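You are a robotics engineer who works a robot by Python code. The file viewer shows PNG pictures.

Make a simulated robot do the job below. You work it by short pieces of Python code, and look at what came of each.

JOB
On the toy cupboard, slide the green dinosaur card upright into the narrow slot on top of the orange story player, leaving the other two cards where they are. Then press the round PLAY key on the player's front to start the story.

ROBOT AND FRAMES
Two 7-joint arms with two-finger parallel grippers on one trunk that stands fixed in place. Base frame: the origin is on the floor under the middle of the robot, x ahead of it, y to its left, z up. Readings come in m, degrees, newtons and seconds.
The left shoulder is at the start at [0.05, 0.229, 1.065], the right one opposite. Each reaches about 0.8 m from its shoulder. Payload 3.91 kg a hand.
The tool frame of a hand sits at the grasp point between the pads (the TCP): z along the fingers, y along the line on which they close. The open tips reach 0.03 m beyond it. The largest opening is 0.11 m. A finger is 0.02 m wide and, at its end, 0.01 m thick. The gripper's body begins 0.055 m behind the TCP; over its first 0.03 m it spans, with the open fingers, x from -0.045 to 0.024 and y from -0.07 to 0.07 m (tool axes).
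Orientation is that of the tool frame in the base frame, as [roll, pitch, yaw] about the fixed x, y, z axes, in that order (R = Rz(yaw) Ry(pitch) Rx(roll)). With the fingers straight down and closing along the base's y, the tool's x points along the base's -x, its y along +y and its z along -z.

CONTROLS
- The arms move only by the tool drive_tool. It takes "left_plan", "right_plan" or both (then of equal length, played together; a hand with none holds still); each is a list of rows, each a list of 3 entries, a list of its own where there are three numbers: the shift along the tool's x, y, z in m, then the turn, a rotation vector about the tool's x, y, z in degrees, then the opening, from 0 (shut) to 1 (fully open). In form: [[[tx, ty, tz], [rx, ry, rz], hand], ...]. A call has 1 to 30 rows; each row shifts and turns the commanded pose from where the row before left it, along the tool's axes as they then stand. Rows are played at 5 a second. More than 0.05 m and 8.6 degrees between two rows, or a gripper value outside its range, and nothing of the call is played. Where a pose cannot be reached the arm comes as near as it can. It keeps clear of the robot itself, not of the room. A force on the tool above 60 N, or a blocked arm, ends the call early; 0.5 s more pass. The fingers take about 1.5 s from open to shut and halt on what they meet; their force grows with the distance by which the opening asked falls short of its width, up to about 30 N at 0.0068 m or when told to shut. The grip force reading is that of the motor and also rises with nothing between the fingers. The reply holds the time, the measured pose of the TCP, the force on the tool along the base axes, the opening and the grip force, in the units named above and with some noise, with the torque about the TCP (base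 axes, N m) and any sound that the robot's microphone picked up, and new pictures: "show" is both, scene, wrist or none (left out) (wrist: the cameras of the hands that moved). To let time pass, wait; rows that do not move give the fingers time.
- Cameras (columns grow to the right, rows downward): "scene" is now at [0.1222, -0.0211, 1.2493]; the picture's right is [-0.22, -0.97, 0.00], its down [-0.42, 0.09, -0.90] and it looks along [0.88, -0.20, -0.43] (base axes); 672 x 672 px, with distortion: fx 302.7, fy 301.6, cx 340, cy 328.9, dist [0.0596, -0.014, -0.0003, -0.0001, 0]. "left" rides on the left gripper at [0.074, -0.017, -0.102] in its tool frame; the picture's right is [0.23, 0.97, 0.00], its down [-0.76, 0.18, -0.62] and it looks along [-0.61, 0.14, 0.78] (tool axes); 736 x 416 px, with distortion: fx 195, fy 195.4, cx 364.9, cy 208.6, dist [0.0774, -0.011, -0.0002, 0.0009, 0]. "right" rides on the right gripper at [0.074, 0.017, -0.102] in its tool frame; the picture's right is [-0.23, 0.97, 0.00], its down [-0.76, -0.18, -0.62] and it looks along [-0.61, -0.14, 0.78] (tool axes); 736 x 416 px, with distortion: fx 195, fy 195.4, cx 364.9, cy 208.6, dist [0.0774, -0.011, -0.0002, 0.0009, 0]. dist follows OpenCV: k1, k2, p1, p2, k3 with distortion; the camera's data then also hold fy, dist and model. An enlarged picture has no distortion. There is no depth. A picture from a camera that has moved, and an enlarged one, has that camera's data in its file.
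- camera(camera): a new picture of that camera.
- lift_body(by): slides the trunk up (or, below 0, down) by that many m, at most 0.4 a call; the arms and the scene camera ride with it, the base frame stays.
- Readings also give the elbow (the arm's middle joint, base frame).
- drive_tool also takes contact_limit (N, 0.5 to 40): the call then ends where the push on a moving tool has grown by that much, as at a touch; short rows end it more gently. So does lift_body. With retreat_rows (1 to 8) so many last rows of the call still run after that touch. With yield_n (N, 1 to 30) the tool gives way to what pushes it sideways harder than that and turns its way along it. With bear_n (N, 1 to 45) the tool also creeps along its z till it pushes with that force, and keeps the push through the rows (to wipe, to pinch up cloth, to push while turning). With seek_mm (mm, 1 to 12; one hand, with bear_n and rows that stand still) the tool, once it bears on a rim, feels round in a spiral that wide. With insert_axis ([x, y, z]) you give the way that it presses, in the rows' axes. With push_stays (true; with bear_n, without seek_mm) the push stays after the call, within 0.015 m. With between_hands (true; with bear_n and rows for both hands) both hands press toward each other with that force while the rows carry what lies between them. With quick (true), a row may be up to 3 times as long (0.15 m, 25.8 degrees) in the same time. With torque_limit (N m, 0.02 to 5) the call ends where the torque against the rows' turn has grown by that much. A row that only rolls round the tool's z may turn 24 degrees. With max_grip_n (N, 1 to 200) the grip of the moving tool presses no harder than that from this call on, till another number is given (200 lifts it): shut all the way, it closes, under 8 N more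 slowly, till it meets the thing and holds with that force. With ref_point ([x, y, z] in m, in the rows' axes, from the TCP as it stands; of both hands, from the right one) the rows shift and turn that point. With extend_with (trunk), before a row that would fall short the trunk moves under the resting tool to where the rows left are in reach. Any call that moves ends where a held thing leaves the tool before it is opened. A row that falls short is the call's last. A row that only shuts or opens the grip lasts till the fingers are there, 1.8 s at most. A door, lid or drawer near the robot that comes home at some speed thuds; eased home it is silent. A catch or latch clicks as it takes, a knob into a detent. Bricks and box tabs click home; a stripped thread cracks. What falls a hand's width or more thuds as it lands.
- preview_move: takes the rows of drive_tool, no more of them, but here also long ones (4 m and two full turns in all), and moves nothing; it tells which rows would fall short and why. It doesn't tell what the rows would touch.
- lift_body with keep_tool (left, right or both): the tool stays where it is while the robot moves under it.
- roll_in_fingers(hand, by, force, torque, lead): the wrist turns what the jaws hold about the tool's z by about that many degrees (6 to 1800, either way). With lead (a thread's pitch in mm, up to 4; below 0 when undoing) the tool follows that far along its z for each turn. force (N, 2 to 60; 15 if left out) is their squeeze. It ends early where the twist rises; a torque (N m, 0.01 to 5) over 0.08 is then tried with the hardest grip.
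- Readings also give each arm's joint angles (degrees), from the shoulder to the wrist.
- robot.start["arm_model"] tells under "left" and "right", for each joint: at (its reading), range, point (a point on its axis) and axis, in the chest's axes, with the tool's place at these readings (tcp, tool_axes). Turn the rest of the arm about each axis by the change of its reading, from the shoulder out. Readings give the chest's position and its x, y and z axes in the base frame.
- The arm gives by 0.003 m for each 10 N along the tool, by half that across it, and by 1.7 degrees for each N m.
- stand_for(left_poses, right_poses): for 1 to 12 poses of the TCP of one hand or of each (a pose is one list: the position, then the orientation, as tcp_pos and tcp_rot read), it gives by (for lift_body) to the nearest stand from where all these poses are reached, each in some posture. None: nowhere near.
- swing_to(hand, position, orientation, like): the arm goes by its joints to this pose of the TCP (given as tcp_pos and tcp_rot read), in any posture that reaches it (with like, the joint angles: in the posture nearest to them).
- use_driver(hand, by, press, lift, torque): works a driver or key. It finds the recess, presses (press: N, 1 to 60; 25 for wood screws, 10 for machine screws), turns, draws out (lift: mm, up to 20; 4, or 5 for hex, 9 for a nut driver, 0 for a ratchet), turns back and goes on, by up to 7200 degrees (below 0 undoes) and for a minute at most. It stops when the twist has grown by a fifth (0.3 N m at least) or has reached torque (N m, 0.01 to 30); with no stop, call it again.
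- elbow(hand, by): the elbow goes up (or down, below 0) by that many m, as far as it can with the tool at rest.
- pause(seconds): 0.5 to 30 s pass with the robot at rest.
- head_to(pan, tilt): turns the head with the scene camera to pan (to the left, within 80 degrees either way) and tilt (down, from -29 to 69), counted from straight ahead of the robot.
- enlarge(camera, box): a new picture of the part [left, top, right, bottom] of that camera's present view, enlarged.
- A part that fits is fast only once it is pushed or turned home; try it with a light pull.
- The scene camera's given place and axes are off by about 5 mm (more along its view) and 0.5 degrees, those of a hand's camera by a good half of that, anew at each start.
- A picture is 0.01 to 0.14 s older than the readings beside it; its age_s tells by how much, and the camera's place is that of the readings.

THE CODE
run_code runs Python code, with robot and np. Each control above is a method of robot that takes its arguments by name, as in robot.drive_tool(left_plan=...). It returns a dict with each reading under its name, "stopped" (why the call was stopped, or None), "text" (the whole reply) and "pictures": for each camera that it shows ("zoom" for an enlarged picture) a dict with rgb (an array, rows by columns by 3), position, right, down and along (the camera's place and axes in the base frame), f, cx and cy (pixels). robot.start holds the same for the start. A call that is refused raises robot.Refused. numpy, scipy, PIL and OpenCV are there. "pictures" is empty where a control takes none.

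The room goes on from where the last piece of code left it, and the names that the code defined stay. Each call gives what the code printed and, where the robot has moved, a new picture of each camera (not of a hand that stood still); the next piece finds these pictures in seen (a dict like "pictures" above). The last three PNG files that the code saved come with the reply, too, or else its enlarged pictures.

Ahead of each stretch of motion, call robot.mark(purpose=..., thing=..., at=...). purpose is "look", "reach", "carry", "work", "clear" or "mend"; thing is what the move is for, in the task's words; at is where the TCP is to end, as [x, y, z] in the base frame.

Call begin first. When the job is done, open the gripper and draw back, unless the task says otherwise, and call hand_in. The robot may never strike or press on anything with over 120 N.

Request:
begin()

```text
The code runs in /workdir/runs/start0.
time: 0.0
left_tcp_pos: [0.4577, 0.0141, 1.0473]
left_tcp_rot: [180.0, 0.1, -179.9]
left_contact_force: [0.5, -0.5, 0.3]
left_ft_torque: [0.02, 0.0, -0.03]
left_width: 0.1101
left_grasp_force: 0.2
left_joint angles: [96.6, 10.0, -66.7, 80.1, 92.6, -115.2, 72.1]
left_elbow: [0.3556, 0.2627, 1.1108]
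right_tcp_pos: [0.4191, -0.3681, 1.0411]
right_tcp_rot: [179.9, 0.0, 180.0]
right_contact_force: [-0.3, 0.5, -0.1]
right_ft_torque: [-0.01, 0.01, -0.02]
right_width: 0.1099
right_grasp_force: 0.0
right_joint angles: [-20.0, 128.5, 24.8, 98.6, 125.5, -84.8, 22.2]
right_elbow: [0.1341, -0.4659, 1.2468]
trunk travel left (down, up): [-0.285, 0.218]
chest position: [0.0006, -0.0007, 1.0659]
chest axes: [[1.0, 0.0004, 0.0], [-0.0004, 1.0, 0.0], [0.0, 0.0, 1.0]]
head pan, tilt: [-12.9, 25.3]
at 0 s; pictures: scene, right, left
```

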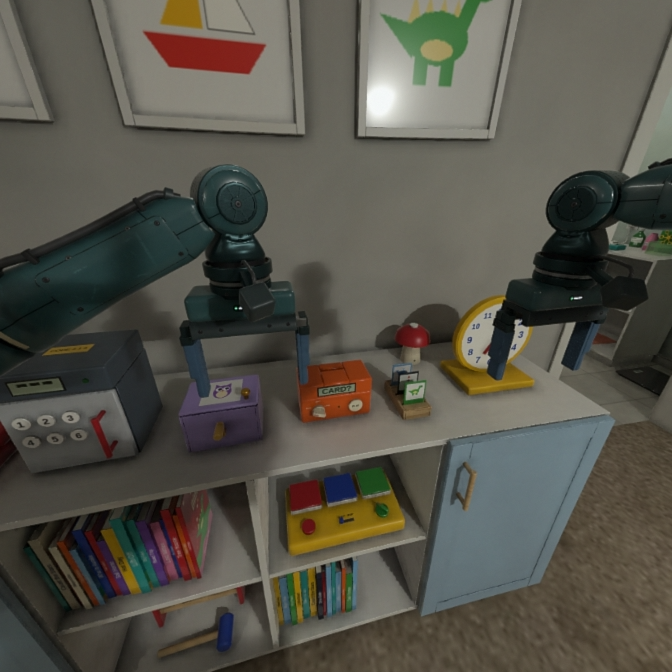

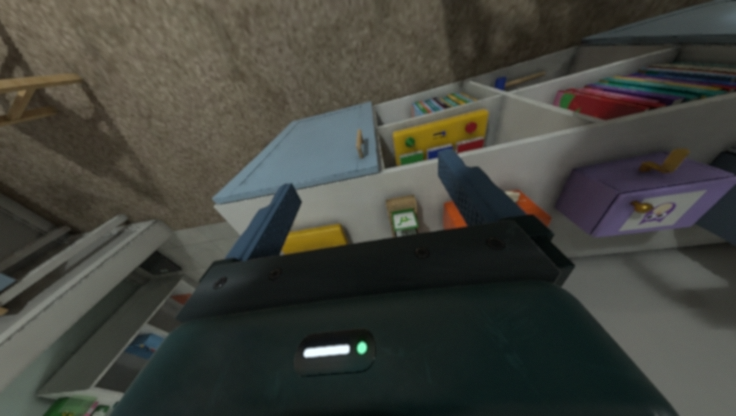

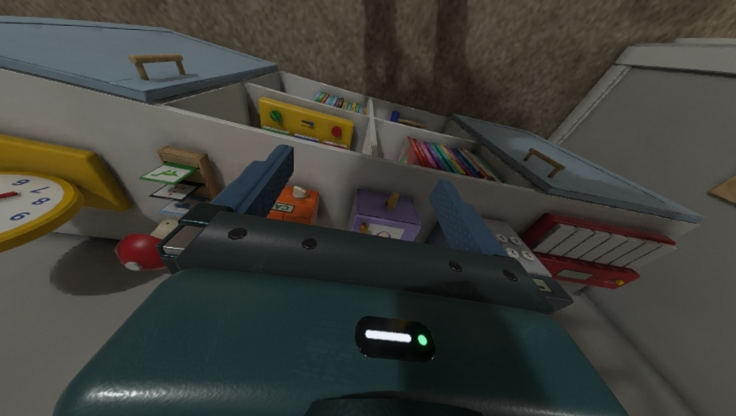

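```python
import numpy as np, cv2, json
from PIL import Image
print(robot.start.keys())
print(robot.start['arm_model'])
for k,v in robot.start['pictures'].items():
    print(k,{a:b for a,b in v.items() if a!='rgb'})
z1=robot.enlarge(camera='scene',box=[280,320,450,450])
z2=robot.enlarge(camera='scene',box=[290,350,380,430])
z3=robot.enlarge(camera='scene',box=[370,355,445,430])
for z in (z1,z2,z3):
    print({a:b for a,b in z['pictures']['zoom'].items() if a!='rgb'}, z['pictures']['zoom']['rgb'].shape)
```

```text
dict_keys(['stopped', 'text', 'time', 'left_tcp_pos', 'left_tcp_rot', 'left_contact_force', 'left_ft_torque', 'left_width', 'left_grasp_force', 'left_joint angles', 'left_elbow', 'right_tcp_pos', 'right_tcp_rot', 'right_contact_force', 'right_ft_torque', 'right_width', 'right_grasp_force', 'right_joint angles', 'right_elbow', 'trunk travel left (down, up)', 'chest position', 'chest axes', 'head pan, tilt', 'pictures', 'arm_model'])
{'left': {'at': [96.62, 10.04, -66.66, 80.09, 92.6, -115.17, 72.11], 'range': [[-66.0, 170.0], [-23.0, 147.0], [-147.0, 147.0], [2.0, 144.0], [-164.0, 164.0], [-115.0, 115.0], [-172.0, 172.0]], 'point': [[0.05, 0.1646, 0.0], [0.05, 0.229, 0.0], [0.141, 0.2452, 0.0106], [0.3555, 0.2649, 0.0434], [0.4012, 0.1889, 0.0851], [0.4584, 0.0133, 0.1718], [0.4583, 0.0133, 0.1168]], 'axis': [[0.0, -1.0, 0.0], [-0.1152, 0.0, 0.9933], [-0.9781, -0.1743, -0.1135], [0.1744, -0.3901, -0.9041], [-0.28, 0.8607, -0.4253], [-0.951, -0.3092, 0.0002], [0.0002, 0.0001, 1.0]], 'slides': [False, False, False, False, False, False, False], 'tcp': [0.4583, 0.0133, -0.0182], 'tool_axes': [[-1.0, -0.0022, 0.0002], [-0.0022, 1.0, -0.0001], [-0.0002, -0.0001, -1.0]]}, 'right': {'at': [-19.99, 128.52, 24.82, 98.63, 125.52, -84.84, 22.17], 'range': [[-66.0, 170.0],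 [-23.0, 147.0], [-147.0, 147.0], [2.0, 144.0], [-164.0, 164.0], [-115.0, 115.0], [-172.0, 172.0]], 'point': [[0.05, -0.1646, 0.0], [0.05, -0.229, 0.0], [0.0698, -0.3018, 0.0544], [0.1353, -0.4663, 0.1814], [0.231, -0.4449, 0.1844], [0.4191, -0.3682, 0.1661], [0.4191, -0.3682, 0.1111]], 'axis': [[0.0, -1.0, 0.0], [-0.9397, 0.0, 0.3419], [0.2129, -0.7824, 0.5852], [-0.1517, 0.5652, 0.8109], [0.9223, 0.3759, -0.0894], [0.3774, -0.926, -0.0003], [0.0003, 0.0005, -1.0]], 'slides': [False, False, False, False, False, False, False], 'tcp': [0.4192, -0.3681, -0.0239], 'tool_axes': [[-1.0, 0.0, -0.0003], [0.0, 1.0, 0.0005], [0.0003, 0.0005, -1.0]]}}
scene {'position': array([ 0.1222, -0.0211,  1.2493]), 'right': array([-0.2221, -0.975 ,  0.    ]), 'down': array([-0.4167,  0.0949, -0.9041]), 'along': array([ 0.8815, -0.2008, -0.4274]), 'f': 302.7, 'cx': 340.0, 'cy': 328.9, 'fy': 301.6, 'dist': array([ 0.0596, -0.014 , -0.0003, -0.0001,  0.    ]), 'model': 'radial', 'age_s': 0.023}
right {'position': array([ 0.3465, -0.3506,  1.1438]), 'right': array([0.2273, 0.9738, 0.001 ]), 'down': array([ 0.761 , -0.1784,  0.6238]), 'along': array([ 0.6076, -0.141 , -0.7816]), 'f': 195.0, 'cx': 364.9, 'cy': 208.6, 'fy': 195.4, 'dist': array([ 0.0774, -0.011 , -0.0002,  0.0009,  0.    ]), 'model': 'radial', 'age_s': 0.023}
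left {'position': array([ 0.3843, -0.0046,  1.1484]), 'right': array([-0.2291,  0.9734,  0.001 ]), 'down': array([0.7614, 0.1786, 0.6233]), 'along': array([ 0.6065,  0.1436, -0.782 ]), 'f': 195.0, 'cx': 364.9, 'cy': 208.6, 'fy': 195.4, 'dist': array([ 0.0774, -0.011 , -0.0002,  0.0009,  0.    ]), 'model': 'radial', 'age_s': 0.031}
{'position': array([ 0.1222, -0.0211,  1.2493]), 'right': array([-0.2221, -0.975 ,  0.    ]), 'down': array([-0.4167,  0.0949, -0.9041]), 'along': array([ 0.8815, -0.2008, -0.4274]), 'f': 1203.4, 'cx': 237.8, 'cy': 114.2, 'age_s': 0.023} (672, 672, 3)
{'position': array([ 0.1222, -0.0211,  1.2493]), 'right': array([-0.2221, -0.975 ,  0.    ]), 'down': array([-0.4167,  0.0949, -0.9041]), 'along': array([ 0.8815, -0.2008, -0.4274]), 'f': 2263.7, 'cx': 372.9, 'cy': -120.3, 'age_s': 0.023} (672, 672, 3)
{'position': array([ 0.1222, -0.0211,  1.2493]), 'right': array([-0.2221, -0.975 ,  0.    ]), 'down': array([-0.4167,  0.0949, -0.9041]), 'along': array([ 0.8815, -0.2008, -0.4274]), 'f': 2720.2, 'cx': -266.2, 'cy': -233.8, 'age_s': 0.023} (672, 672, 3)
at 0 s; pictures: 002_zoom.png, 003_zoom.png, 004_zoom.png
```

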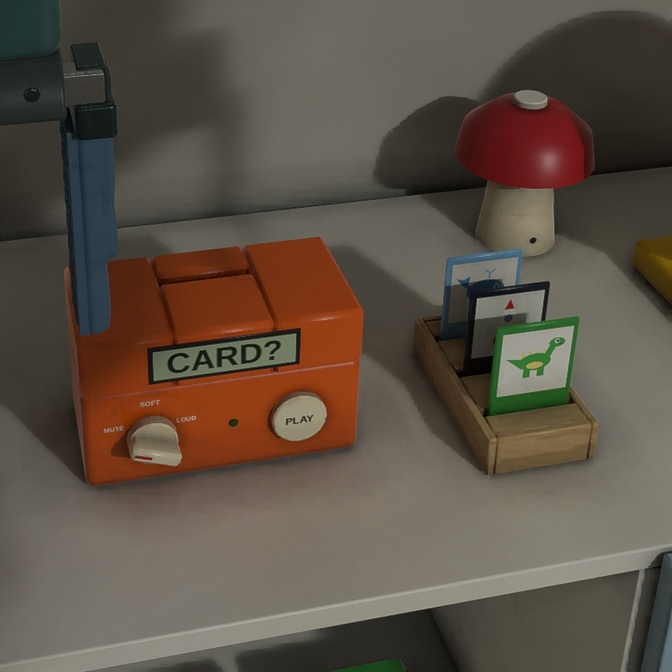

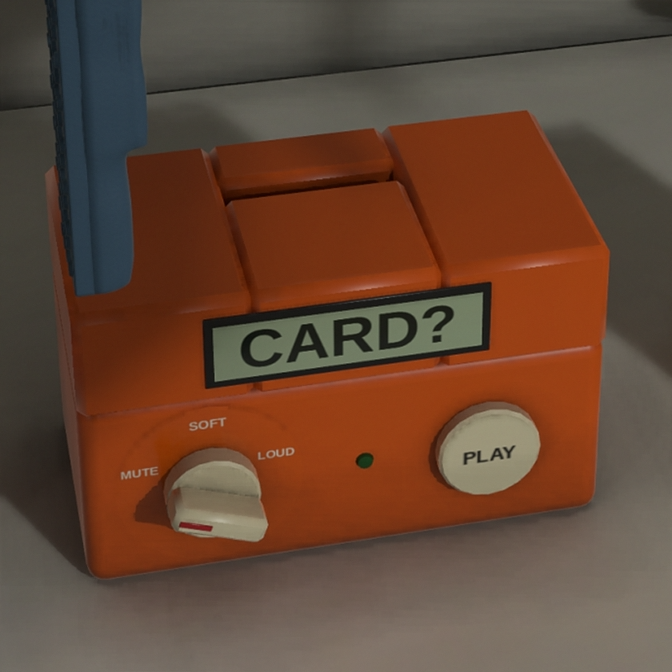

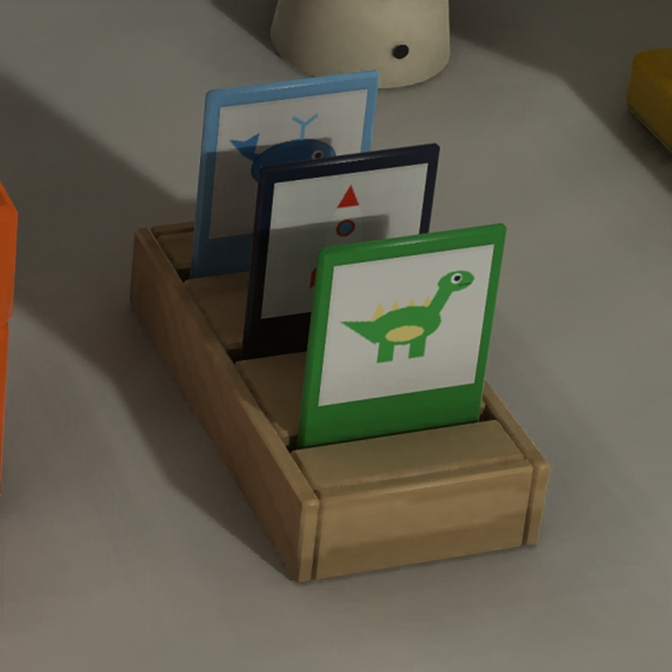

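```python
P={}
P['s1']=z1['pictures']['zoom'];P['s2']=z2['pictures']['zoom'];P['s3']=z3['pictures']['zoom']
P['l1']=robot.enlarge(camera='left',box=[130,135,230,235])['pictures']['zoom']
P['l2']=robot.enlarge(camera='left',box=[250,165,330,245])['pictures']['zoom']
P['r1']=robot.enlarge(camera='right',box=[370,180,440,250])['pictures']['zoom']
for k in ('l1','l2','r1'):
    print({a:b for a,b in P[k].items() if a!='rgb'},P[k]['rgb'].shape)
```

```text
{'position': array([ 0.3843, -0.0046,  1.1484]), 'right': array([-0.2291,  0.9734,  0.001 ]), 'down': array([0.7614, 0.1786, 0.6233]), 'along': array([ 0.6065,  0.1436, -0.782 ]), 'f': 843.8, 'cx': 1120.5, 'cy': 305.5, 'age_s': 0.031} (416, 736, 3)
{'position': array([ 0.3843, -0.0046,  1.1484]), 'right': array([-0.2291,  0.9734,  0.001 ]), 'down': array([0.7614, 0.1786, 0.6233]), 'along': array([ 0.6065,  0.1436, -0.782 ]), 'f': 1021.9, 'cx': 753.0, 'cy': 226.5, 'age_s': 0.031} (416, 736, 3)
{'position': array([ 0.3465, -0.3506,  1.1438]), 'right': array([0.2273, 0.9738, 0.001 ]), 'down': array([ 0.761 , -0.1784,  0.6238]), 'along': array([ 0.6076, -0.141 , -0.7816]), 'f': 1163.4, 'cx': 131.5, 'cy': 170.1, 'age_s': 0.023} (416, 736, 3)
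at 0 s; pictures: 005_zoom.png, 006_zoom.png, 007_zoom.png
```

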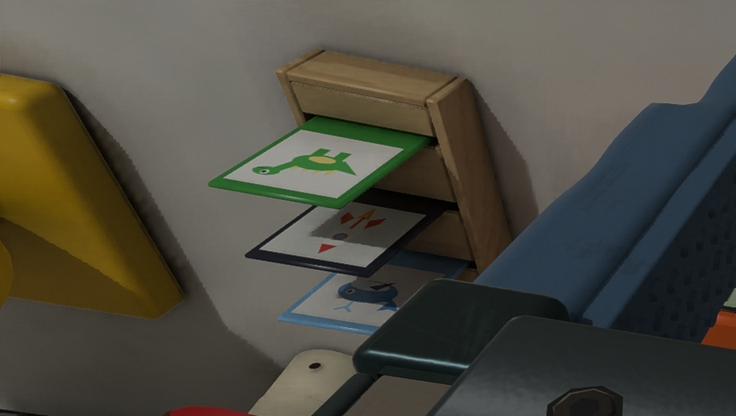

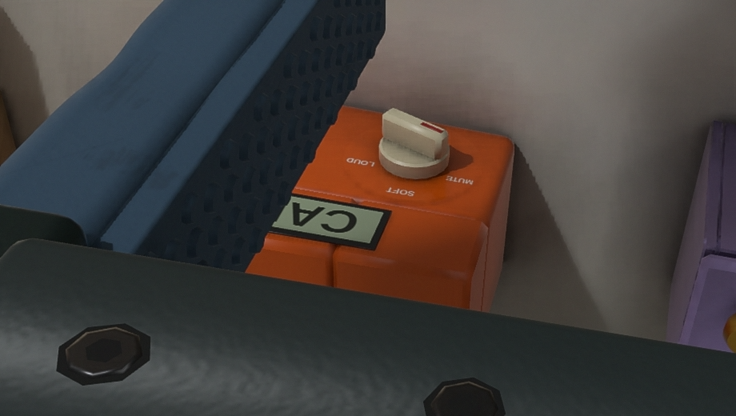

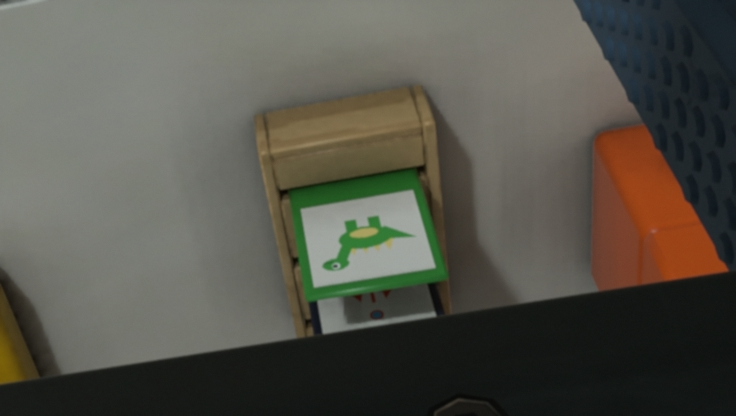

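```python
def ray(p,u,v):
    if 'dist' in p and p.get('dist') is not None:
        K=np.array([[p['f'],0,p['cx']],[0,p.get('fy',p['f']),p['cy']],[0,0,1.]])
        x,y=cv2.undistortPoints(np.array([[[u,v]]],float),K,np.array(p['dist']))[0,0]
    else:
        x=(u-p['cx'])/p['f'];y=(v-p['cy'])/p.get('fy',p['f'])
    d=np.array(p['along'])+x*np.array(p['right'])+y*np.array(p['down'])
    return np.array(p['position']),d/np.linalg.norm(d)
def proj(p,X):
    d=np.array(X)-p['position'];c=np.array([d@p['right'],d@p['down'],d@p['along']])
    x,y=c[0]/c[2],c[1]/c[2]
    if 'dist' in p and p.get('dist') is not None:
        k1,k2,p1,p2,k3=p['dist'];r2=x*x+y*y;s=1+k1*r2+k2*r2*r2+k3*r2**3
        x,y=x*s+2*p1*x*y+p2*(r2+2*x*x),y*s+p1*(r2+2*y*y)+2*p2*x*y
    return np.array([p['cx']+p['f']*x,p['cy']+p.get('fy',p['f'])*y])
def tri(obs):
    A=np.zeros((3,3));b=np.zeros(3);R=[]
    for p,u,v in obs:
        if isinstance(p,str):p=P[p]
        o,d=ray(p,u,v);M=np.eye(3)-np.outer(d,d);A+=M;b+=M@o;R.append((o,M))
    X=np.linalg.solve(A,b)
    return X,[round(1000*np.linalg.norm(M@(X-o)),1) for o,M in R]
def onz(p,u,v,z):
    if isinstance(p,str):p=P[p]
    o,d=ray(p,u,v);return o+d*(z-o[2])/d[2]
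np.set_printoptions(precision=4,suppress=True)
F={'TL':[('s3',333,265),('l1',339,198),('r1',436,267)],
'TR':[('s3',494,245),('l1',221,177),('r1',313,288)],
'BR':[('s3',474,383),('l1',301,130),('r1',300,209)],
'BL':[('s3',318,406),('l1',403,149),('r1',413,190)],
'eye':[('s3',457,278),('l1',264,171),('r1',336,265)],
'cardTL':[('s3',321,250),('l1',341,207),('r1',447,278)],
'cardTR':[('s3',506,225),('l1',208,183),('r1',304,300)],
'darkTL':[('s3',260,168),('l1',369,275)],
'darkTR':[('s3',439,145),('l1',245,255)],
'blueTR':[('s3',378,72),('l1',278,319)],
'rackFLb':[('s3',303,582),('l1',465,78),('r1',422,86)],
'rackFRb':[('s3',538,545),('l1',320,49),('r1',257,115)],
'rackFLt':[('s3',308,499),('l1',433,100),('r1',432,124)],
'rackFRt':[('s3',548,464),('l1',277,71),('r1',260,155)],
'dispTL':[('s2',203,320),('l2',375,250)],
'dispBL':[('s2',206,389),('l2',392,210)],
'red':[('s2',196,527),('l2',432,127)],
'soft':[('s2',208,424),('l2',400,192)],
'mute':[('s2',139,473),('l2',459,180)],
'loud':[('s2',276,454),('l2',360,162)],
'plFRb':[('s2',594,503),('r1',598,134)],
}
X={}
for k,o in F.items():
    X[k],e=tri(o);print(k,X[k],e)
```

```text
TL [ 0.6653 -0.3065  0.8207] [np.float64(2.3), np.float64(5.5), np.float64(3.4)]
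TR [ 0.6649 -0.3532  0.821 ] [np.float64(1.4), np.float64(5.2), np.float64(3.8)]
BR [ 0.665  -0.3529  0.7747] [np.float64(1.8), np.float64(5.2), np.float64(3.5)]
BL [ 0.6644 -0.3065  0.7756] [np.float64(1.7), np.float64(5.3), np.float64(3.7)]
eye [ 0.6646 -0.3431  0.8115] [np.float64(1.9), np.float64(5.2), np.float64(3.4)]
cardTL [ 0.6671 -0.3035  0.825 ] [np.float64(2.1), np.float64(5.8), np.float64(3.8)]
cardTR [ 0.6673 -0.3573  0.8243] [np.float64(2.1), np.float64(5.7), np.float64(3.7)]
darkTL [ 0.6979 -0.2978  0.8299] [np.float64(3.7), np.float64(3.7)]
darkTR [ 0.7009 -0.3527  0.8274] [np.float64(3.7), np.float64(3.7)]
blueTR [ 0.7425 -0.354   0.8258] [np.float64(3.7), np.float64(3.7)]
rackFLb [ 0.6401 -0.2941  0.7383] [np.float64(2.0), np.float64(5.6), np.float64(4.3)]
rackFRb [ 0.6417 -0.3641  0.7355] [np.float64(2.4), np.float64(5.6), np.float64(3.9)]
rackFLt [ 0.6413 -0.2946  0.764 ] [np.float64(2.5), np.float64(6.3), np.float64(3.9)]
rackFRt [ 0.6427 -0.3649  0.7622] [np.float64(2.1), np.float64(5.8), np.float64(3.8)]
dispTL [ 0.6632 -0.0907  0.8481] [np.float64(3.1), np.float64(3.1)]
dispBL [ 0.662  -0.0907  0.8243] [np.float64(3.0), np.float64(3.0)]
red [ 0.6413 -0.0834  0.7914] [np.float64(2.8), np.float64(2.8)]
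soft [ 0.6636 -0.0912  0.8101] [np.float64(2.9), np.float64(2.9)]
mute [ 0.6606 -0.0696  0.7984] [np.float64(2.6), np.float64(2.6)]
loud [ 0.6647 -0.1119  0.794 ] [np.float64(2.9), np.float64(2.9)]
plFRb [ 0.6831 -0.2235  0.7423] [np.float64(1.6), np.float64(1.6)]
at 0 s; pictures: none, as the robot has not moved
```

```python
from scipy.spatial.transform import Rotation as Rot
zt=0.737
print('player bottom',onz('s2',92,579,zt),onz('s2',594,503,zt))
for z in (0.845,0.85,0.855):
    print(z,'FR',onz('s2',607,246,z),'BR',onz('s2',530,111,z),'BL',onz('s2',47,168,z),'FL',onz('s2',70,320,z))
    print('  slot front edge',onz('s2',226,202,z),onz('s2',402,181,z),' back edge',onz('s2',220,176,z),onz('s2',392,156,z))
print('clock base',onz('l1',184,297,zt),onz('l1',60,85,zt))
S0=robot.start['pictures']
print('cupboard edge',onz('s1',0,645,zt),onz('s1',660,551,zt))
print('wall',onz('s1',0,240,zt),onz('s1',660,168,zt))
print('clock centre',tri([(S0['scene'],493,337),(S0['left'],0,196)]))
print('mush top',tri([(S0['scene'],413,325),(S0['left'],132,266)]))
def Rtool(tilt,yaw=0):
    t=np.radians(tilt)
    z=np.array([np.sin(t),0,-np.cos(t)]);y=np.array([0,1.,0]);x=np.cross(y,z)
    return Rot.from_euler('z',yaw,degrees=True).as_matrix()@np.c_[x,y,z]
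def rpy(R):return Rot.from_matrix(R).as_euler('xyz',degrees=True)
for tilt in (35,45,55,65):
    poses=[list(p)+list(rpy(Rtool(tilt,y))) for p,y in (([0.659,-0.33,0.818],0),([0.659,-0.33,0.93],0),([0.735,-0.13,0.94],6),([0.735,-0.13,0.89],6),([0.645,-0.18,0.795],6))]
    print(tilt,robot.stand_for(right_poses=[[float(a) for a in p] for p in poses])['text'])
```

```text
player bottom [ 0.6879 -0.0577  0.737 ] [ 0.6866 -0.2255  0.737 ]
0.845 FR [ 0.6797 -0.2228  0.845 ] BR [ 0.7628 -0.2224  0.845 ] BL [ 0.7634 -0.0571  0.845 ] FL [ 0.6786 -0.0559  0.845 ]
  slot front edge [ 0.7304 -0.1113  0.845 ] [ 0.7298 -0.1692  0.845 ]  back edge [ 0.7459 -0.1119  0.845 ] [ 0.7453 -0.1695  0.845 ]
0.85 FR [ 0.6728 -0.2203  0.85  ] BR [ 0.7548 -0.2199  0.85  ] BL [ 0.7554 -0.0567  0.85  ] FL [ 0.6717 -0.0554  0.85  ]
  slot front edge [ 0.7229 -0.1101  0.85  ] [ 0.7223 -0.1674  0.85  ]  back edge [ 0.7382 -0.1107  0.85  ] [ 0.7376 -0.1677  0.85  ]
0.855 FR [ 0.6659 -0.2179  0.855 ] BR [ 0.7469 -0.2174  0.855 ] BL [ 0.7475 -0.0562  0.855 ] FL [ 0.6648 -0.055   0.855 ]
  slot front edge [ 0.7154 -0.109   0.855 ] [ 0.7148 -0.1656  0.855 ]  back edge [ 0.7305 -0.1096  0.855 ] [ 0.7299 -0.1659  0.855 ]
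clock base [ 0.8289 -0.4937  0.737 ] [ 0.6867 -0.4944  0.737 ]
cupboard edge [ 0.582  -0.0002  0.737 ] [ 0.5645 -0.3658  0.737 ]
wall [ 0.9878 -0.0193  0.737 ] [ 0.9818 -0.6109  0.737 ]
clock centre (array([ 0.753 , -0.5854,  0.8521]), [np.float64(21.7), np.float64(21.7)])
mush top (array([ 0.8869, -0.4213,  0.8638]), [np.float64(3.8), np.float64(3.8)])
35 by: None
45 by: 0.0
55 by: 0.0
65 by: 0.0
at 0 s; pictures: scene
```

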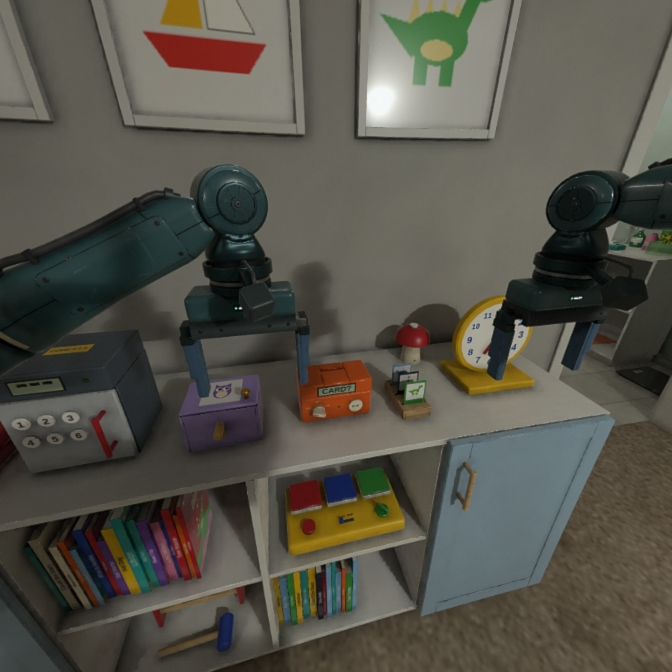

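```python
from scipy.spatial.transform import Slerp
last=robot.start
def pose(r,h='right'):
    return np.array(r[h+'_tcp_pos']),Rot.from_euler('xyz',r[h+'_tcp_rot'],degrees=True).as_matrix()
def rows_from(p0,R0,seq):
    rows=[]
    for p,R,g in seq:
        rows.append([[float(a) for a in R0.T@(np.array(p)-p0)],[float(a) for a in Rot.from_matrix(R0.T@R).as_rotvec(degrees=True)],float(g)])
        p0,R0=np.array(p),R
    return rows
def line(p0,R0,p1,R1,g0,g1,n,ease=True):
    s=np.linspace(0,1,n+1)[1:]
    if ease:s=0.5*s+0.5*(0.5-0.5*np.cos(np.pi*s))
    s=np.clip(s,0,1)
    sl=Slerp([0,1],Rot.from_matrix([R0,R1]))
    return [(np.array(p0)+(np.array(p1)-p0)*t,sl(t).as_matrix(),g0+(g1-g0)*t) for t in s]
p0,R0=pose(last)
for tilt in (45,50,55):
    RT=Rtool(tilt)
    G=np.array([0.668,-0.330,0.81])-0.01*RT[:,2]
    Sx=np.array([0.735,-0.14,0.94])-0.01*RT[:,2]
    seq=[(G-0.075*RT[:,2],RT,.75),(G,RT,.75),(G+[0,0,0.06],RT,.5),(G+[0,0.05,0.135],RT,.5),(Sx,RT,.5),(Sx-[0,0,0.06],RT,.5),(Sx-[0.1,0,0.03],RT,.5),([0.61,-0.19,0.79],RT,0),([0.66,-0.19,0.79],RT,0)]
    r=robot.preview_move(right_plan=rows_from(p0,R0,seq))
    print(tilt,r['text'])
```

```text
45 right hand would fall short: row 2, 5, 6, 7, 8, 9 (row 2: joint 1, 2 at its end (1 is at the shoulder); short by 0.011 m and 0.0 degrees; another posture of the arm reaches the last pose; with extend_with the robot looks for a place from which the rows are in reach)
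50 right hand would fall short: row 2, 5, 6, 7, 8, 9 (row 2: joint 1, 2 at its end (1 is at the shoulder); short by 0.011 m and 0.0 degrees; another posture of the arm reaches the last pose; with extend_with the robot looks for a place from which the rows are in reach)
55 right hand would fall short: row 2, 5, 6, 7, 8, 9 (row 2: joint 1, 2 at its end (1 is at the shoulder); short by 0.014 m and 0.0 degrees; another posture of the arm reaches the last pose; with extend_with the robot looks for a place from which the rows are in reach)
at 0 s; pictures: scene
```

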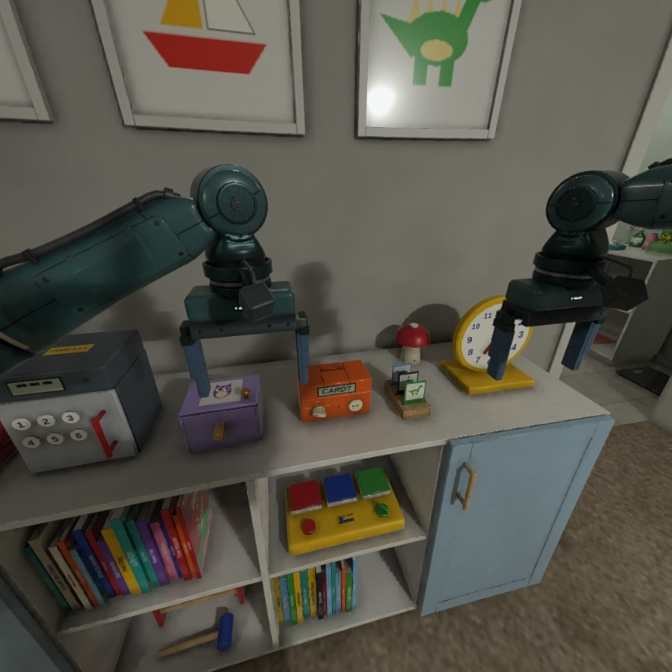

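```python
from scipy.optimize import least_squares
AM=robot.start['arm_model']
def fk(q,h='right',chest=np.array([0.0006,-0.0007,1.0659])):
    m=AM[h];R=np.eye(3);t=np.zeros(3);pts=[]
    for i in range(7):
        a=np.array(m['axis'][i]);a/=np.linalg.norm(a);p=np.array(m['point'][i])
        pts.append(R@p+t+chest)
        Ri=Rot.from_rotvec(a*np.radians(q[i]-m['at'][i])).as_matrix()
        t=R@(p-Ri@p)+t;R=R@Ri
    return R@np.array(m['tcp'])+t+chest,R@np.array(m['tool_axes']).T,pts
def ik(p,R,q0,h='right',chest=np.array([0.0006,-0.0007,1.0659]),w=1e-5):
    rg=np.array(AM[h]['range'])
    def f(q):
        a,B,_=fk(q,h,chest)
        return np.r_[a-p,0.2*Rot.from_matrix(R.T@B).as_rotvec(),w*(q-q0)]
    s=least_squares(f,np.clip(q0,rg[:,0]+.01,rg[:,1]-.01),bounds=(rg[:,0],rg[:,1]),x_scale=50)
    return s.x,np.linalg.norm(s.fun[:6])
print(fk(AM['right']['at'])[0])
RT=Rtool(50)
G=np.array([0.668,-0.330,0.81])-0.01*RT[:,2]
Sx=np.array([0.735,-0.14,0.94])-0.01*RT[:,2]
W=[G-0.075*RT[:,2],G,G+[0,0,0.06],Sx,Sx-[0,0,0.06],np.array([0.61,-0.19,0.79]),np.array([0.66,-0.19,0.79])]
np.set_printoptions(precision=3,suppress=True,linewidth=160)
for dz in (0,-0.1,-0.2):
  ch=np.array([0.0006,-0.0007,1.0659+dz])
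  for q0 in (AM['right']['at'],[30,40,-40,70,90,-40,40],[60,60,-70,70,110,-60,40]):
    q=np.array(q0,float);print('dz',dz,'seed',q0)
    for w_ in W:
        q,e=ik(w_,RT,q,chest=ch);print('   ',q.round(0),round(e,4),fk(q,chest=ch)[2][3])
```

```text
[ 0.4198 -0.3688  1.042 ]
dz 0 seed [-19.99, 128.52, 24.82, 98.63, 125.52, -84.84, 22.17]
    [-66. 126.  42.  99.  40. -32.  82.] 0.0 [ 0.235 -0.471  1.132]
    [-66. 147.  21.  83.  21. -15. 121.] 0.0117 [ 0.299 -0.392  1.156]
    [-59. 147.  21.  84.  44. -14.  99.] 0.0 [ 0.287 -0.392  1.185]
    [-66. 147.  55.  85.  61. -33.  73.] 0.073 [ 0.301 -0.385  1.165]
    [-66. 147.  47.  88.  54. -27.  83.] 0.0926 [ 0.301 -0.386  1.163]
    [-66. 147.  32. 102.  26. -32. 116.] 0.0502 [ 0.3   -0.39   1.159]
    [-66. 147.  33.  96.  32. -25. 110.] 0.0753 [ 0.3   -0.389  1.159]
dz 0 seed [30, 40, -40, 70, 90, -40, 40]
    [ 45.  54. -43.  99.  38. -59.  38.] 0.0 [ 0.197 -0.472  0.939]
    [ 48.  44. -46.  80.  36. -50.  31.] 0.0 [ 0.233 -0.434  0.92 ]
    [ 53.  46. -45.  84.  40. -58.  30.] 0.0 [ 0.241 -0.441  0.941]
    [ 72.  16. -53.  64.  29. -68.  38.] 0.0 [ 0.342 -0.299  0.982]
    [ 66.  16. -54.  63.  25. -62.  40.] 0.0 [ 0.332 -0.299  0.954]
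    [ 45.  35. -55.  95.  17. -63.  53.] 0.0 [ 0.244 -0.393  0.886]
    [ 50.  29. -55.  81.  19. -58.  48.] 0.0 [ 0.272 -0.366  0.896]
dz 0 seed [60, 60, -70, 70, 110, -60, 40]
    [ 62.  61. -68.  99.  41. -51.  49.] 0.0 [ 0.203 -0.491  0.995]
    [ 62.  50. -70.  80.  41. -43.  44.] 0.0 [ 0.243 -0.455  0.972]
    [ 68.  52. -69.  84.  46. -50.  40.] 0.0 [ 0.244 -0.462  0.994]
    [ 81.  20. -72.  64.  41. -62.  47.] 0.0 [ 0.345 -0.32   1.024]
    [ 75.  20. -74.  63.  37. -57.  50.] 0.0 [ 0.34  -0.318  0.996]
    [ 59.  40. -75.  95.  21. -59.  67.] 0.0 [ 0.267 -0.415  0.942]
    [ 62.  34. -75.  81.  25. -53.  61.] 0.0 [ 0.29  -0.387  0.946]
dz -0.1 seed [-19.99, 128.52, 24.82, 98.63, 125.52, -84.84, 22.17]
    [-51. 126.  41. 101.  63. -36.  63.] 0.0 [ 0.209 -0.474  1.075]
    [-63. 135.  43.  85.  64. -28.  64.] 0.0 [ 0.261 -0.44   1.055]
    [-57. 134.  45.  85.  76. -33.  52.] 0.0 [ 0.247 -0.443  1.077]
    [-66. 147.  68.  80.  69. -44.  59.] 0.0581 [ 0.3   -0.383  1.069]
    [-66. 147.  60.  83.  65. -37.  67.] 0.0643 [ 0.301 -0.384  1.066]
    [-66. 146.  47. 101.  44. -45.  96.] 0.0 [ 0.298 -0.391  1.061]
    [-66. 147.  46.  92.  50. -35.  89.] 0.0228 [ 0.301 -0.387  1.062]
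dz -0.1 seed [30, 40, -40, 70, 90, -40, 40]
    [ 58.  55. -43. 101.  47. -70.  35.] 0.0 [ 0.218 -0.477  0.879]
    [ 59.  47. -47.  85.  43. -62.  30.] 0.0 [ 0.248 -0.446  0.862]
    [ 65.  46. -45.  85.  47. -69.  27.] 0.0 [ 0.261 -0.444  0.885]
    [ 84.  15. -54.  60.  36. -75.  35.] 0.0 [ 0.354 -0.292  0.945]
    [ 77.  16. -55.  63.  33. -70.  38.] 0.0 [ 0.348 -0.301  0.911]
    [ 57.  38. -56. 101.  28. -74.  52.] 0.0 [ 0.271 -0.407  0.837]
    [ 61.  32. -56.  87.  29. -68.  47.] 0.0 [ 0.293 -0.382  0.845]
dz -0.1 seed [60, 60, -70, 70, 110, -60, 40]
    [ 76.  62. -68. 101.  53. -61.  43.] 0.0 [ 0.211 -0.494  0.933]
    [ 73.  53. -70.  85.  50. -53.  39.] 0.0 [ 0.247 -0.465  0.914]
    [ 79.  52. -68.  85.  55. -60.  35.] 0.0 [ 0.253 -0.464  0.936]
    [ 92.  19. -72.  60.  50. -68.  42.] 0.0 [ 0.35  -0.311  0.983]
    [ 86.  20. -74.  63.  46. -64.  46.] 0.0 [ 0.348 -0.32   0.952]
    [ 72.  43. -76. 101.  34. -67.  64.] 0.0 [ 0.28  -0.427  0.897]
    [ 74.  37. -76.  87.  37. -62.  58.] 0.0 [ 0.301 -0.401  0.899]
dz -0.2 seed [-19.99, 128.52, 24.82, 98.63, 125.52, -84.84, 22.17]
    [-34. 133.  33.  97.  88. -37.  48.] 0.0 [ 0.186 -0.45   1.038]
    [-48. 139.  35.  84.  89. -30.  47.] 0.0 [ 0.24  -0.424  1.017]
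    [-44. 139.  40.  80.  98. -37.  37.] 0.0 [ 0.231 -0.424  1.028]
    [-66. 147.  83.  75.  72. -53.  48.] 0.0647 [ 0.299 -0.382  0.974]
    [-66. 147.  74.  78.  71. -48.  54.] 0.0583 [ 0.3   -0.382  0.971]
    [-66. 139.  67. 101.  58. -57.  74.] 0.0 [ 0.277 -0.421  0.958]
    [-66. 146.  63.  88.  64. -50.  68.] 0.0 [ 0.297 -0.391  0.966]
dz -0.2 seed [30, 40, -40, 70, 90, -40, 40]
    [ 74.  53. -44.  97.  54. -81.  31.] 0.0 [ 0.245 -0.468  0.825]
    [ 72.  46. -48.  84.  50. -72.  27.] 0.0 [ 0.268 -0.444  0.809]
    [ 80.  44. -47.  80.  52. -78.  24.] 0.0 [ 0.283 -0.434  0.838]
    [ 98.  10. -55.  47.  43. -78.  29.] 0.0 [ 0.354 -0.267  0.918]
    [ 90.  14. -56.  56.  41. -76.  34.] 0.0 [ 0.356 -0.288  0.877]
    [ 71.  38. -56. 101.  39. -83.  50.] 0.0 [ 0.295 -0.408  0.794]
    [ 74.  33. -57.  88.  38. -77.  44.] 0.0 [ 0.313 -0.383  0.8  ]
dz -0.2 seed [60, 60, -70, 70, 110, -60, 40]
    [ 90.  59. -68.  97.  63. -72.  37.] 0.0 [ 0.227 -0.486  0.873]
    [ 86.  52. -70.  84.  59. -63.  34.] 0.0 [ 0.257 -0.462  0.857]
    [ 92.  49. -68.  80.  63. -69.  30.] 0.0 [ 0.266 -0.453  0.881]
    [104.  13. -72.  47.  58. -72.  33.] 0.0 [ 0.346 -0.281  0.945]
    [ 98.  17. -74.  56.  55. -69.  40.] 0.0 [ 0.349 -0.304  0.912]
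    [ 86.  43. -76. 101.  47. -74.  59.] 0.0 [ 0.29  -0.428  0.853]
    [ 86.  37. -76.  88.  48. -69.  53.] 0.0 [ 0.309 -0.402  0.854]
at 0 s; pictures: none, as the robot has not moved
```

```python
qa=np.array(AM['right']['at'])
A=G-0.10*RT[:,2];print(A,rpy(RT))
for q0 in ([20,45,-10,100,40,-65,25],[45,54,-43,99,38,-59,38],[62,61,-68,99,41,-51,49]):
    qb,e=ik(A,RT,np.array(q0,float));print(qb.round(0),e)
    for s in np.linspace(0,1,9):
        p,R,pts=fk(qa+(qb-qa)*s);print('  ',round(s,2),p,R[:,2],pts[3])
```

```text
[ 0.584 -0.33   0.881] [180.  50. 180.]
[ 31.  42. -17. 104.  32. -72.  24.] 7.888623224275248e-07
   0.0 [ 0.42  -0.369  1.042] [ 0.     0.001 -1.   ] [ 0.136 -0.467  1.247]
   0.12 [ 0.419 -0.433  1.025] [ 0.122 -0.022 -0.992] [ 0.104 -0.501  1.207]
   0.25 [ 0.419 -0.48   0.996] [ 0.221 -0.044 -0.974] [ 0.082 -0.525  1.157]
   0.38 [ 0.425 -0.507  0.958] [ 0.306 -0.059 -0.95 ] [ 0.071 -0.538  1.101]
   0.5 [ 0.44  -0.513  0.919] [ 0.386 -0.067 -0.92 ] [ 0.073 -0.539  1.043]
   0.62 [ 0.467 -0.496  0.885] [ 0.47  -0.066 -0.88 ] [ 0.087 -0.528  0.988]
   0.75 [ 0.503 -0.458  0.864] [ 0.561 -0.056 -0.826] [ 0.113 -0.506  0.939]
   0.88 [ 0.544 -0.402  0.861] [ 0.661 -0.034 -0.749] [ 0.147 -0.474  0.9  ]
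   1.0 [ 0.584 -0.33   0.881] [ 0.766  0.    -0.643] [ 0.187 -0.432  0.874]
[ 44.  57. -42. 104.  39. -61.  40.] 2.4488491225367995e-07
   0.0 [ 0.42  -0.369  1.042] [ 0.     0.001 -1.   ] [ 0.136 -0.467  1.247]
   0.12 [ 0.418 -0.437  1.027] [ 0.121 -0.041 -0.992] [ 0.102 -0.496  1.217]
   0.25 [ 0.416 -0.488  0.999] [ 0.214 -0.077 -0.974] [ 0.078 -0.519  1.177]
   0.38 [ 0.42  -0.517  0.962] [ 0.292 -0.103 -0.951] [ 0.066 -0.533  1.131]
   0.5 [ 0.435 -0.523  0.923] [ 0.368 -0.116 -0.923] [ 0.067 -0.539  1.083]
   0.62 [ 0.463 -0.506  0.89 ] [ 0.451 -0.116 -0.885] [ 0.082 -0.537  1.037]
   0.75 [ 0.5   -0.467  0.868] [ 0.547 -0.1   -0.831] [ 0.108 -0.527  0.997]
   0.88 [ 0.543 -0.407  0.864] [ 0.655 -0.063 -0.753] [ 0.144 -0.509  0.967]
   1.0 [ 0.584 -0.33   0.881] [ 0.766  0.    -0.643] [ 0.185 -0.483  0.948]
[ 63.  64. -67. 104.  42. -54.  50.] 2.2151936745112987e-07
   0.0 [ 0.42  -0.369  1.042] [ 0.     0.001 -1.   ] [ 0.136 -0.467  1.247]
   0.12 [ 0.415 -0.445  1.028] [ 0.126 -0.052 -0.991] [ 0.097 -0.495  1.221]
   0.25 [ 0.409 -0.5    1.   ] [ 0.218 -0.095 -0.971] [ 0.069 -0.516  1.185]
   0.38 [ 0.411 -0.531  0.961] [ 0.293 -0.123 -0.948] [ 0.056 -0.531  1.142]
   0.5 [ 0.427 -0.536  0.919] [ 0.366 -0.135 -0.921] [ 0.058 -0.539  1.097]
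   0.62 [ 0.458 -0.515  0.885] [ 0.449 -0.132 -0.884] [ 0.076 -0.539  1.057]
   0.75 [ 0.499 -0.471  0.865] [ 0.547 -0.112 -0.829] [ 0.106 -0.533  1.025]
   0.88 [ 0.544 -0.408  0.863] [ 0.657 -0.071 -0.75 ] [ 0.146 -0.519  1.007]
   1.0 [ 0.584 -0.33   0.881] [ 0.766  0.    -0.643] [ 0.19  -0.5    1.003]
at 0 s; pictures: none, as the robot has not moved
```

```python
np.set_printoptions(precision=4,suppress=True,linewidth=160)
L=lambda a:[float(x) for x in a]
robot.mark(purpose='reach',thing='green dinosaur card',at=L(G))
last=robot.swing_to(hand='right',position=L(A),orientation=[180,50,180],like=[50,59,-50,104,40,-58,43])
print(last['text'])
```

```text
time: 2.9
left_tcp_pos: [0.4577, 0.0141, 1.0473]
left_tcp_rot: [180.0, 0.1, -179.9]
left_contact_force: [-0.2, -0.3, 0.2]
left_ft_torque: [-0.01, 0.0, 0.0]
left_width: 0.1101
left_grasp_force: 0.2
left_joint angles: [96.7, 10.1, -66.7, 80.1, 92.7, -115.1, 72.1]
left_elbow: [0.3556, 0.2627, 1.1108]
right_tcp_pos: [0.5845, -0.3289, 0.8803]
right_tcp_rot: [-179.8, 49.8, 180.0]
right_contact_force: [-0.2, 0.2, 0.3]
right_ft_torque: [-0.02, -0.02, 0.0]
right_width: 0.1099
right_grasp_force: 0.1
right_joint angles: [49.7, 59.9, -49.7, 104.3, 40.5, -58.7, 43.1]
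right_elbow: [0.1899, -0.4893, 0.9663]
trunk travel left (down, up): [-0.285, 0.218]
chest position: [0.0006, -0.0007, 1.0657]
chest axes: [[1.0, 0.0001, 0.0], [-0.0001, 1.0, 0.0], [0.0, 0.0, 1.0]]
head pan, tilt: [-12.9, 25.3]
at 3 s; pictures: scene, right
```

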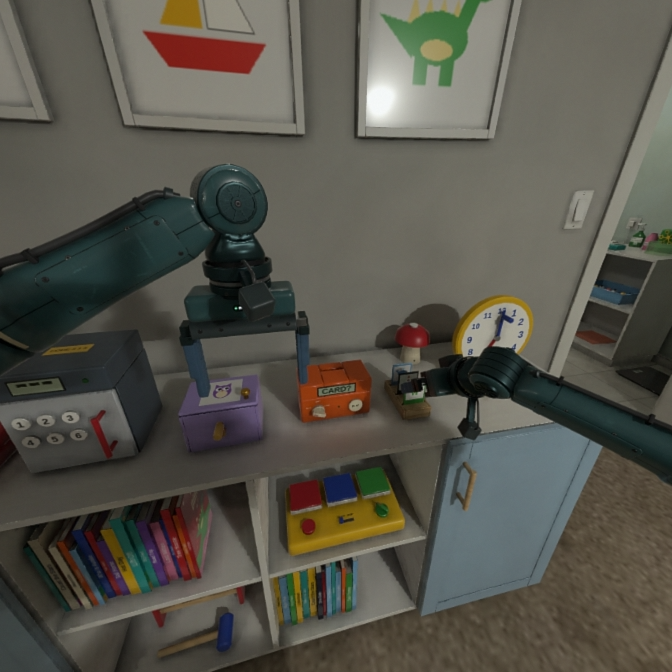

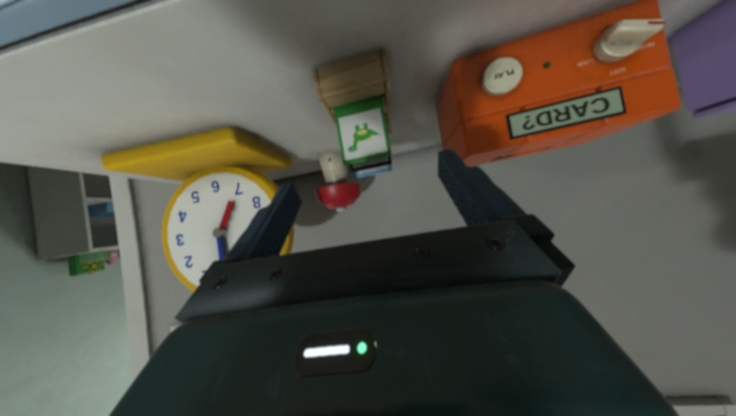

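```python
TP={'r1':pose(robot.start)}
def zoom(name,cam,box):
    z=robot.enlarge(camera=cam,box=box);P[name]=z['pictures']['zoom']
    if cam=='right':TP[name]=pose(last)
    print(name,{a:b for a,b in P[name].items() if a!='rgb'})
P['rA']=seen['right'];TP['rA']=pose(last)
zoom('rA1','right',[310,90,415,190])
zoom('rA2','right',[435,40,565,175])
zoom('rA3','right',[550,0,690,140])
```

```text
rA1 {'position': array([ 0.4571, -0.3131,  0.8917]), 'right': array([0.1456, 0.9741, 0.1729]), 'down': array([ 0.0134, -0.1767,  0.9842]), 'along': array([ 0.9892, -0.1411, -0.0388]), 'f': 836.6, 'cx': 378.1, 'cy': 494.9, 'age_s': 0.021}
rA2 {'position': array([ 0.4571, -0.3131,  0.8917]), 'right': array([0.1456, 0.9741, 0.1729]), 'down': array([ 0.0134, -0.1767,  0.9842]), 'along': array([ 0.9892, -0.1411, -0.0388]), 'f': 633.8, 'cx': -44.8, 'cy': 518.2, 'age_s': 0.021}
rA3 {'position': array([ 0.4571, -0.3131,  0.8917]), 'right': array([0.1456, 0.9741, 0.1729]), 'down': array([ 0.0134, -0.1767,  0.9842]), 'along': array([ 0.9892, -0.1411, -0.0388]), 'f': 633.1, 'cx': -374.1, 'cy': 613.6, 'age_s': 0.021}
at 3 s; pictures: 019_zoom.png, 020_zoom.png, 021_zoom.png
```

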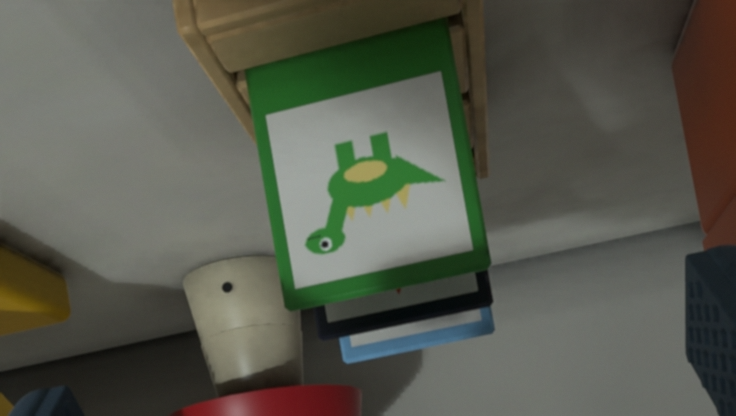

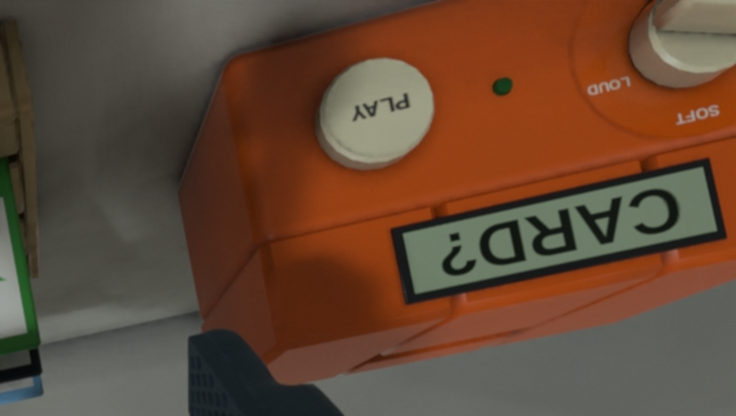

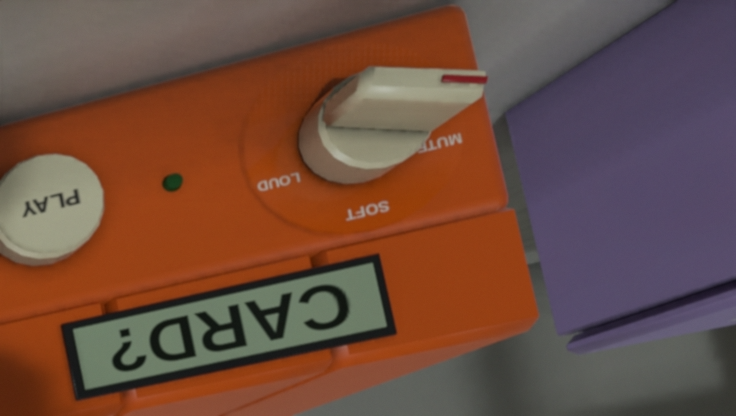

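```python
F['TL'].append(('rA1',473,250));F['TR'].append(('rA1',295,289));F['BR'].append(('rA1',265.5,115));F['BL'].append(('rA1',440.5,71.5));F['eye'].append(('rA1',325,244))
F['cardTL'].append(('rA1',490,264));F['cardTR'].append(('rA1',285,308))
F['darkTL'].append(('rA1',493,303));F['darkTR'].append(('rA1',319,337));F['blueTR'].append(('rA1',342,361))
F['mushdot']=[('s3',401,51),('l1',315,366),('rA1',227,287)]
F['dispTL'].append(('rA3',396.5,333));F['dispBL'].append(('rA3',378.5,253.5))
F['dispTR']=[('s2',492,281),('rA3',76,400),('rA2',406,304)]
F['dispBR']=[('s2',489,350),('rA3',61,325),('rA2',391,229)]
F['led']=[('s2',365,461),('rA3',173,182),('rA2',502,86)]
F['play']=[('s2',489,455),('rA3',51,204),('rA2',381,108)]
F['soft'].append(('rA3',367,211));F['loud'].append(('rA3',279,182));F['red'].append(('rA3',464,79))
F.pop('plFRb',None)
def camof(n):return {'s':0,'l':1,'r':2}[n[0]]
def corr(n,c):
    p=dict(P[n]);e=c[camof(n)]
    B=np.c_[p['right'],p['down'],p['along']];U,_,V=np.linalg.svd(B);B=U@V
    p['position']=np.array(p['position'])+B@e[:3]
    B=B@Rot.from_rotvec(e[3:]).as_matrix()
    p['right'],p['down'],p['along']=B.T
    return p
def bundle(F,extra=None,verbose=True):
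    keys=list(F);x0=np.r_[np.zeros(18),np.concatenate([tri(F[k])[0] for k in keys])]
    sig=np.array([[.004,.004,.007]+[np.radians(.5)]*3,[.003,.003,.004]+[np.radians(.3)]*3,[.003,.003,.004]+[np.radians(.3)]*3])
    def f(x):
        c=x[:18].reshape(3,6);Xs=dict(zip(keys,x[18:].reshape(-1,3)));r=[(c/sig).ravel()]
        C={n:corr(n,c) for n in P}
        for k in keys:
            for n,u,v in F[k]:
                s=3.0 if k.startswith(('rack','card','dark','blue')) else 1.5
                r.append((proj(C[n],Xs[k])-[u,v])/s)
        if extra:r.append(np.array(extra(Xs,C)))
        return np.concatenate(r)
    s=least_squares(f,x0,x_scale=0.005)
    c=s.x[:18].reshape(3,6);Xs=dict(zip(keys,s.x[18:].reshape(-1,3)))
    sd=np.sqrt(np.diag(np.linalg.inv(s.jac.T@s.jac)))
    if verbose:
        print('rms',np.sqrt(np.mean(s.fun**2)));print(np.c_[c[:,:3]*1000,np.degrees(c[:,3:])].round(2))
        print('sd right',(sd[12:15]*1000).round(1),np.degrees(sd[15:18]).round(2))
        for i,k in enumerate(keys):print(k,Xs[k],(sd[18+3*i:21+3*i]*1000).round(1),[float(np.linalg.norm(proj(corr(n,c),Xs[k])-[u,v]).round(1)) for n,u,v in F[k]])
    return c,Xs
cal,X=bundle(F)
zoom('rAf1','right',[410,135,520,235])
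zoom('rAf2','right',[225,170,325,270])
zoom('sA','scene',[395,345,495,445])
```

```text
rms 0.3331528034381269
[[ 1.61 -0.07 -1.69 -0.03 -0.1  -0.03]
 [-2.6   2.55 -1.59 -0.22 -0.24 -0.05]
 [ 2.31 -2.82 -3.56  0.09 -0.28 -0.01]]
sd right [2.5 2.1 1.6] [0.21 0.12 0.22]
TL [ 0.6619 -0.3062  0.825 ] [1.9 2.6 2.3] [0.6, 1.2, 1.0, 0.8]
TR [ 0.6613 -0.3523  0.8251] [1.9 2.7 2.3] [1.7, 1.2, 1.0, 0.2]
BR [ 0.6617 -0.3523  0.779 ] [2.  2.8 2.5] [0.4, 0.9, 0.4, 0.2]
BL [ 0.6613 -0.3064  0.7795] [2.  2.6 2.4] [0.5, 1.1, 0.3, 0.4]
eye [ 0.6614 -0.3426  0.8155] [1.9 2.7 2.4] [0.2, 0.4, 0.8, 0.4]
cardTL [ 0.6636 -0.303   0.8291] [2.1 2.6 2.3] [1.0, 1.0, 0.8, 0.7]
cardTR [ 0.6638 -0.3564  0.8286] [2.2 2.8 2.4] [0.5, 1.1, 0.8, 0.4]
darkTL [ 0.7029 -0.3026  0.8292] [2.4 2.6 2.4] [0.7, 1.3, 0.4]
darkTR [ 0.7037 -0.3563  0.8284] [2.6 2.9 2.5] [0.7, 0.5, 0.7]
blueTR [ 0.7441 -0.3568  0.8281] [2.9 3.  2.6] [0.3, 0.7, 1.1]
rackFLb [ 0.637  -0.2944  0.7423] [2.6 2.8 3.1] [2.2, 1.4, 2.5]
rackFRb [ 0.6387 -0.364   0.7396] [2.5 3.1 3.3] [2.3, 1.9, 1.7]
rackFLt [ 0.6384 -0.2945  0.7684] [2.5 2.7 2.9] [1.2, 2.1, 0.6]
rackFRt [ 0.6396 -0.3644  0.7665] [2.4 3.  3.1] [0.3, 0.5, 0.0]
dispTL [ 0.6774 -0.0955  0.8383] [1.8 2.2 2.2] [0.8, 0.4, 0.5]
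dispBL [ 0.677  -0.0957  0.8131] [1.8 2.2 2.3] [0.1, 0.7, 0.5]
red [ 0.6554 -0.0881  0.779 ] [1.9 2.3 2.4] [0.0, 0.3, 0.1]
soft [ 0.6773 -0.0959  0.7995] [1.9 2.3 2.3] [0.3, 0.4, 0.1]
mute [ 0.6766 -0.0739  0.7851] [3.5 2.4 3.7] [0.3, 0.5]
loud [ 0.6772 -0.117   0.7842] [1.9 2.3 2.4] [0.4, 0.5, 0.1]
mushdot [ 0.8653 -0.4293  0.7534] [3.8 3.6 3. ] [0.7, 0.5, 0.5]
dispTR [ 0.6773 -0.1857  0.8382] [1.8 2.3 2.2] [1.2, 0.4, 0.8]
dispBR [ 0.6771 -0.1855  0.8129] [1.9 2.3 2.2] [0.8, 0.5, 0.2]
led [ 0.6772 -0.1455  0.776 ] [2.  2.3 2.4] [0.1, 0.5, 0.5]
play [ 0.6711 -0.1846  0.7764] [2.  2.3 2.4] [0.3, 0.2, 0.1]
rAf1 {'position': array([ 0.4571, -0.3131,  0.8917]), 'right': array([0.1456, 0.9741, 0.1729]), 'down': array([ 0.0134, -0.1767,  0.9842]), 'along': array([ 0.9892, -0.1411, -0.0388]), 'f': 823.1, 'cx': -39.2, 'cy': 305.3, 'age_s': 0.021}
rAf2 {'position': array([ 0.4571, -0.3131,  0.8917]), 'right': array([0.1456, 0.9741, 0.1729]), 'down': array([ 0.0134, -0.1767,  0.9842]), 'along': array([ 0.9892, -0.1411, -0.0388]), 'f': 820.0, 'cx': 735.7, 'cy': 160.8, 'age_s': 0.021}
sA {'position': array([ 0.1222, -0.0212,  1.2491]), 'right': array([-0.2225, -0.9749,  0.    ]), 'down': array([-0.4167,  0.0951, -0.9041]), 'along': array([ 0.8814, -0.2011, -0.4274]), 'f': 2045.6, 'cx': -364.5, 'cy': -107.9, 'age_s': 0.055}
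at 3 s; pictures: 022_zoom.png, 023_zoom.png, 024_zoom.png
```

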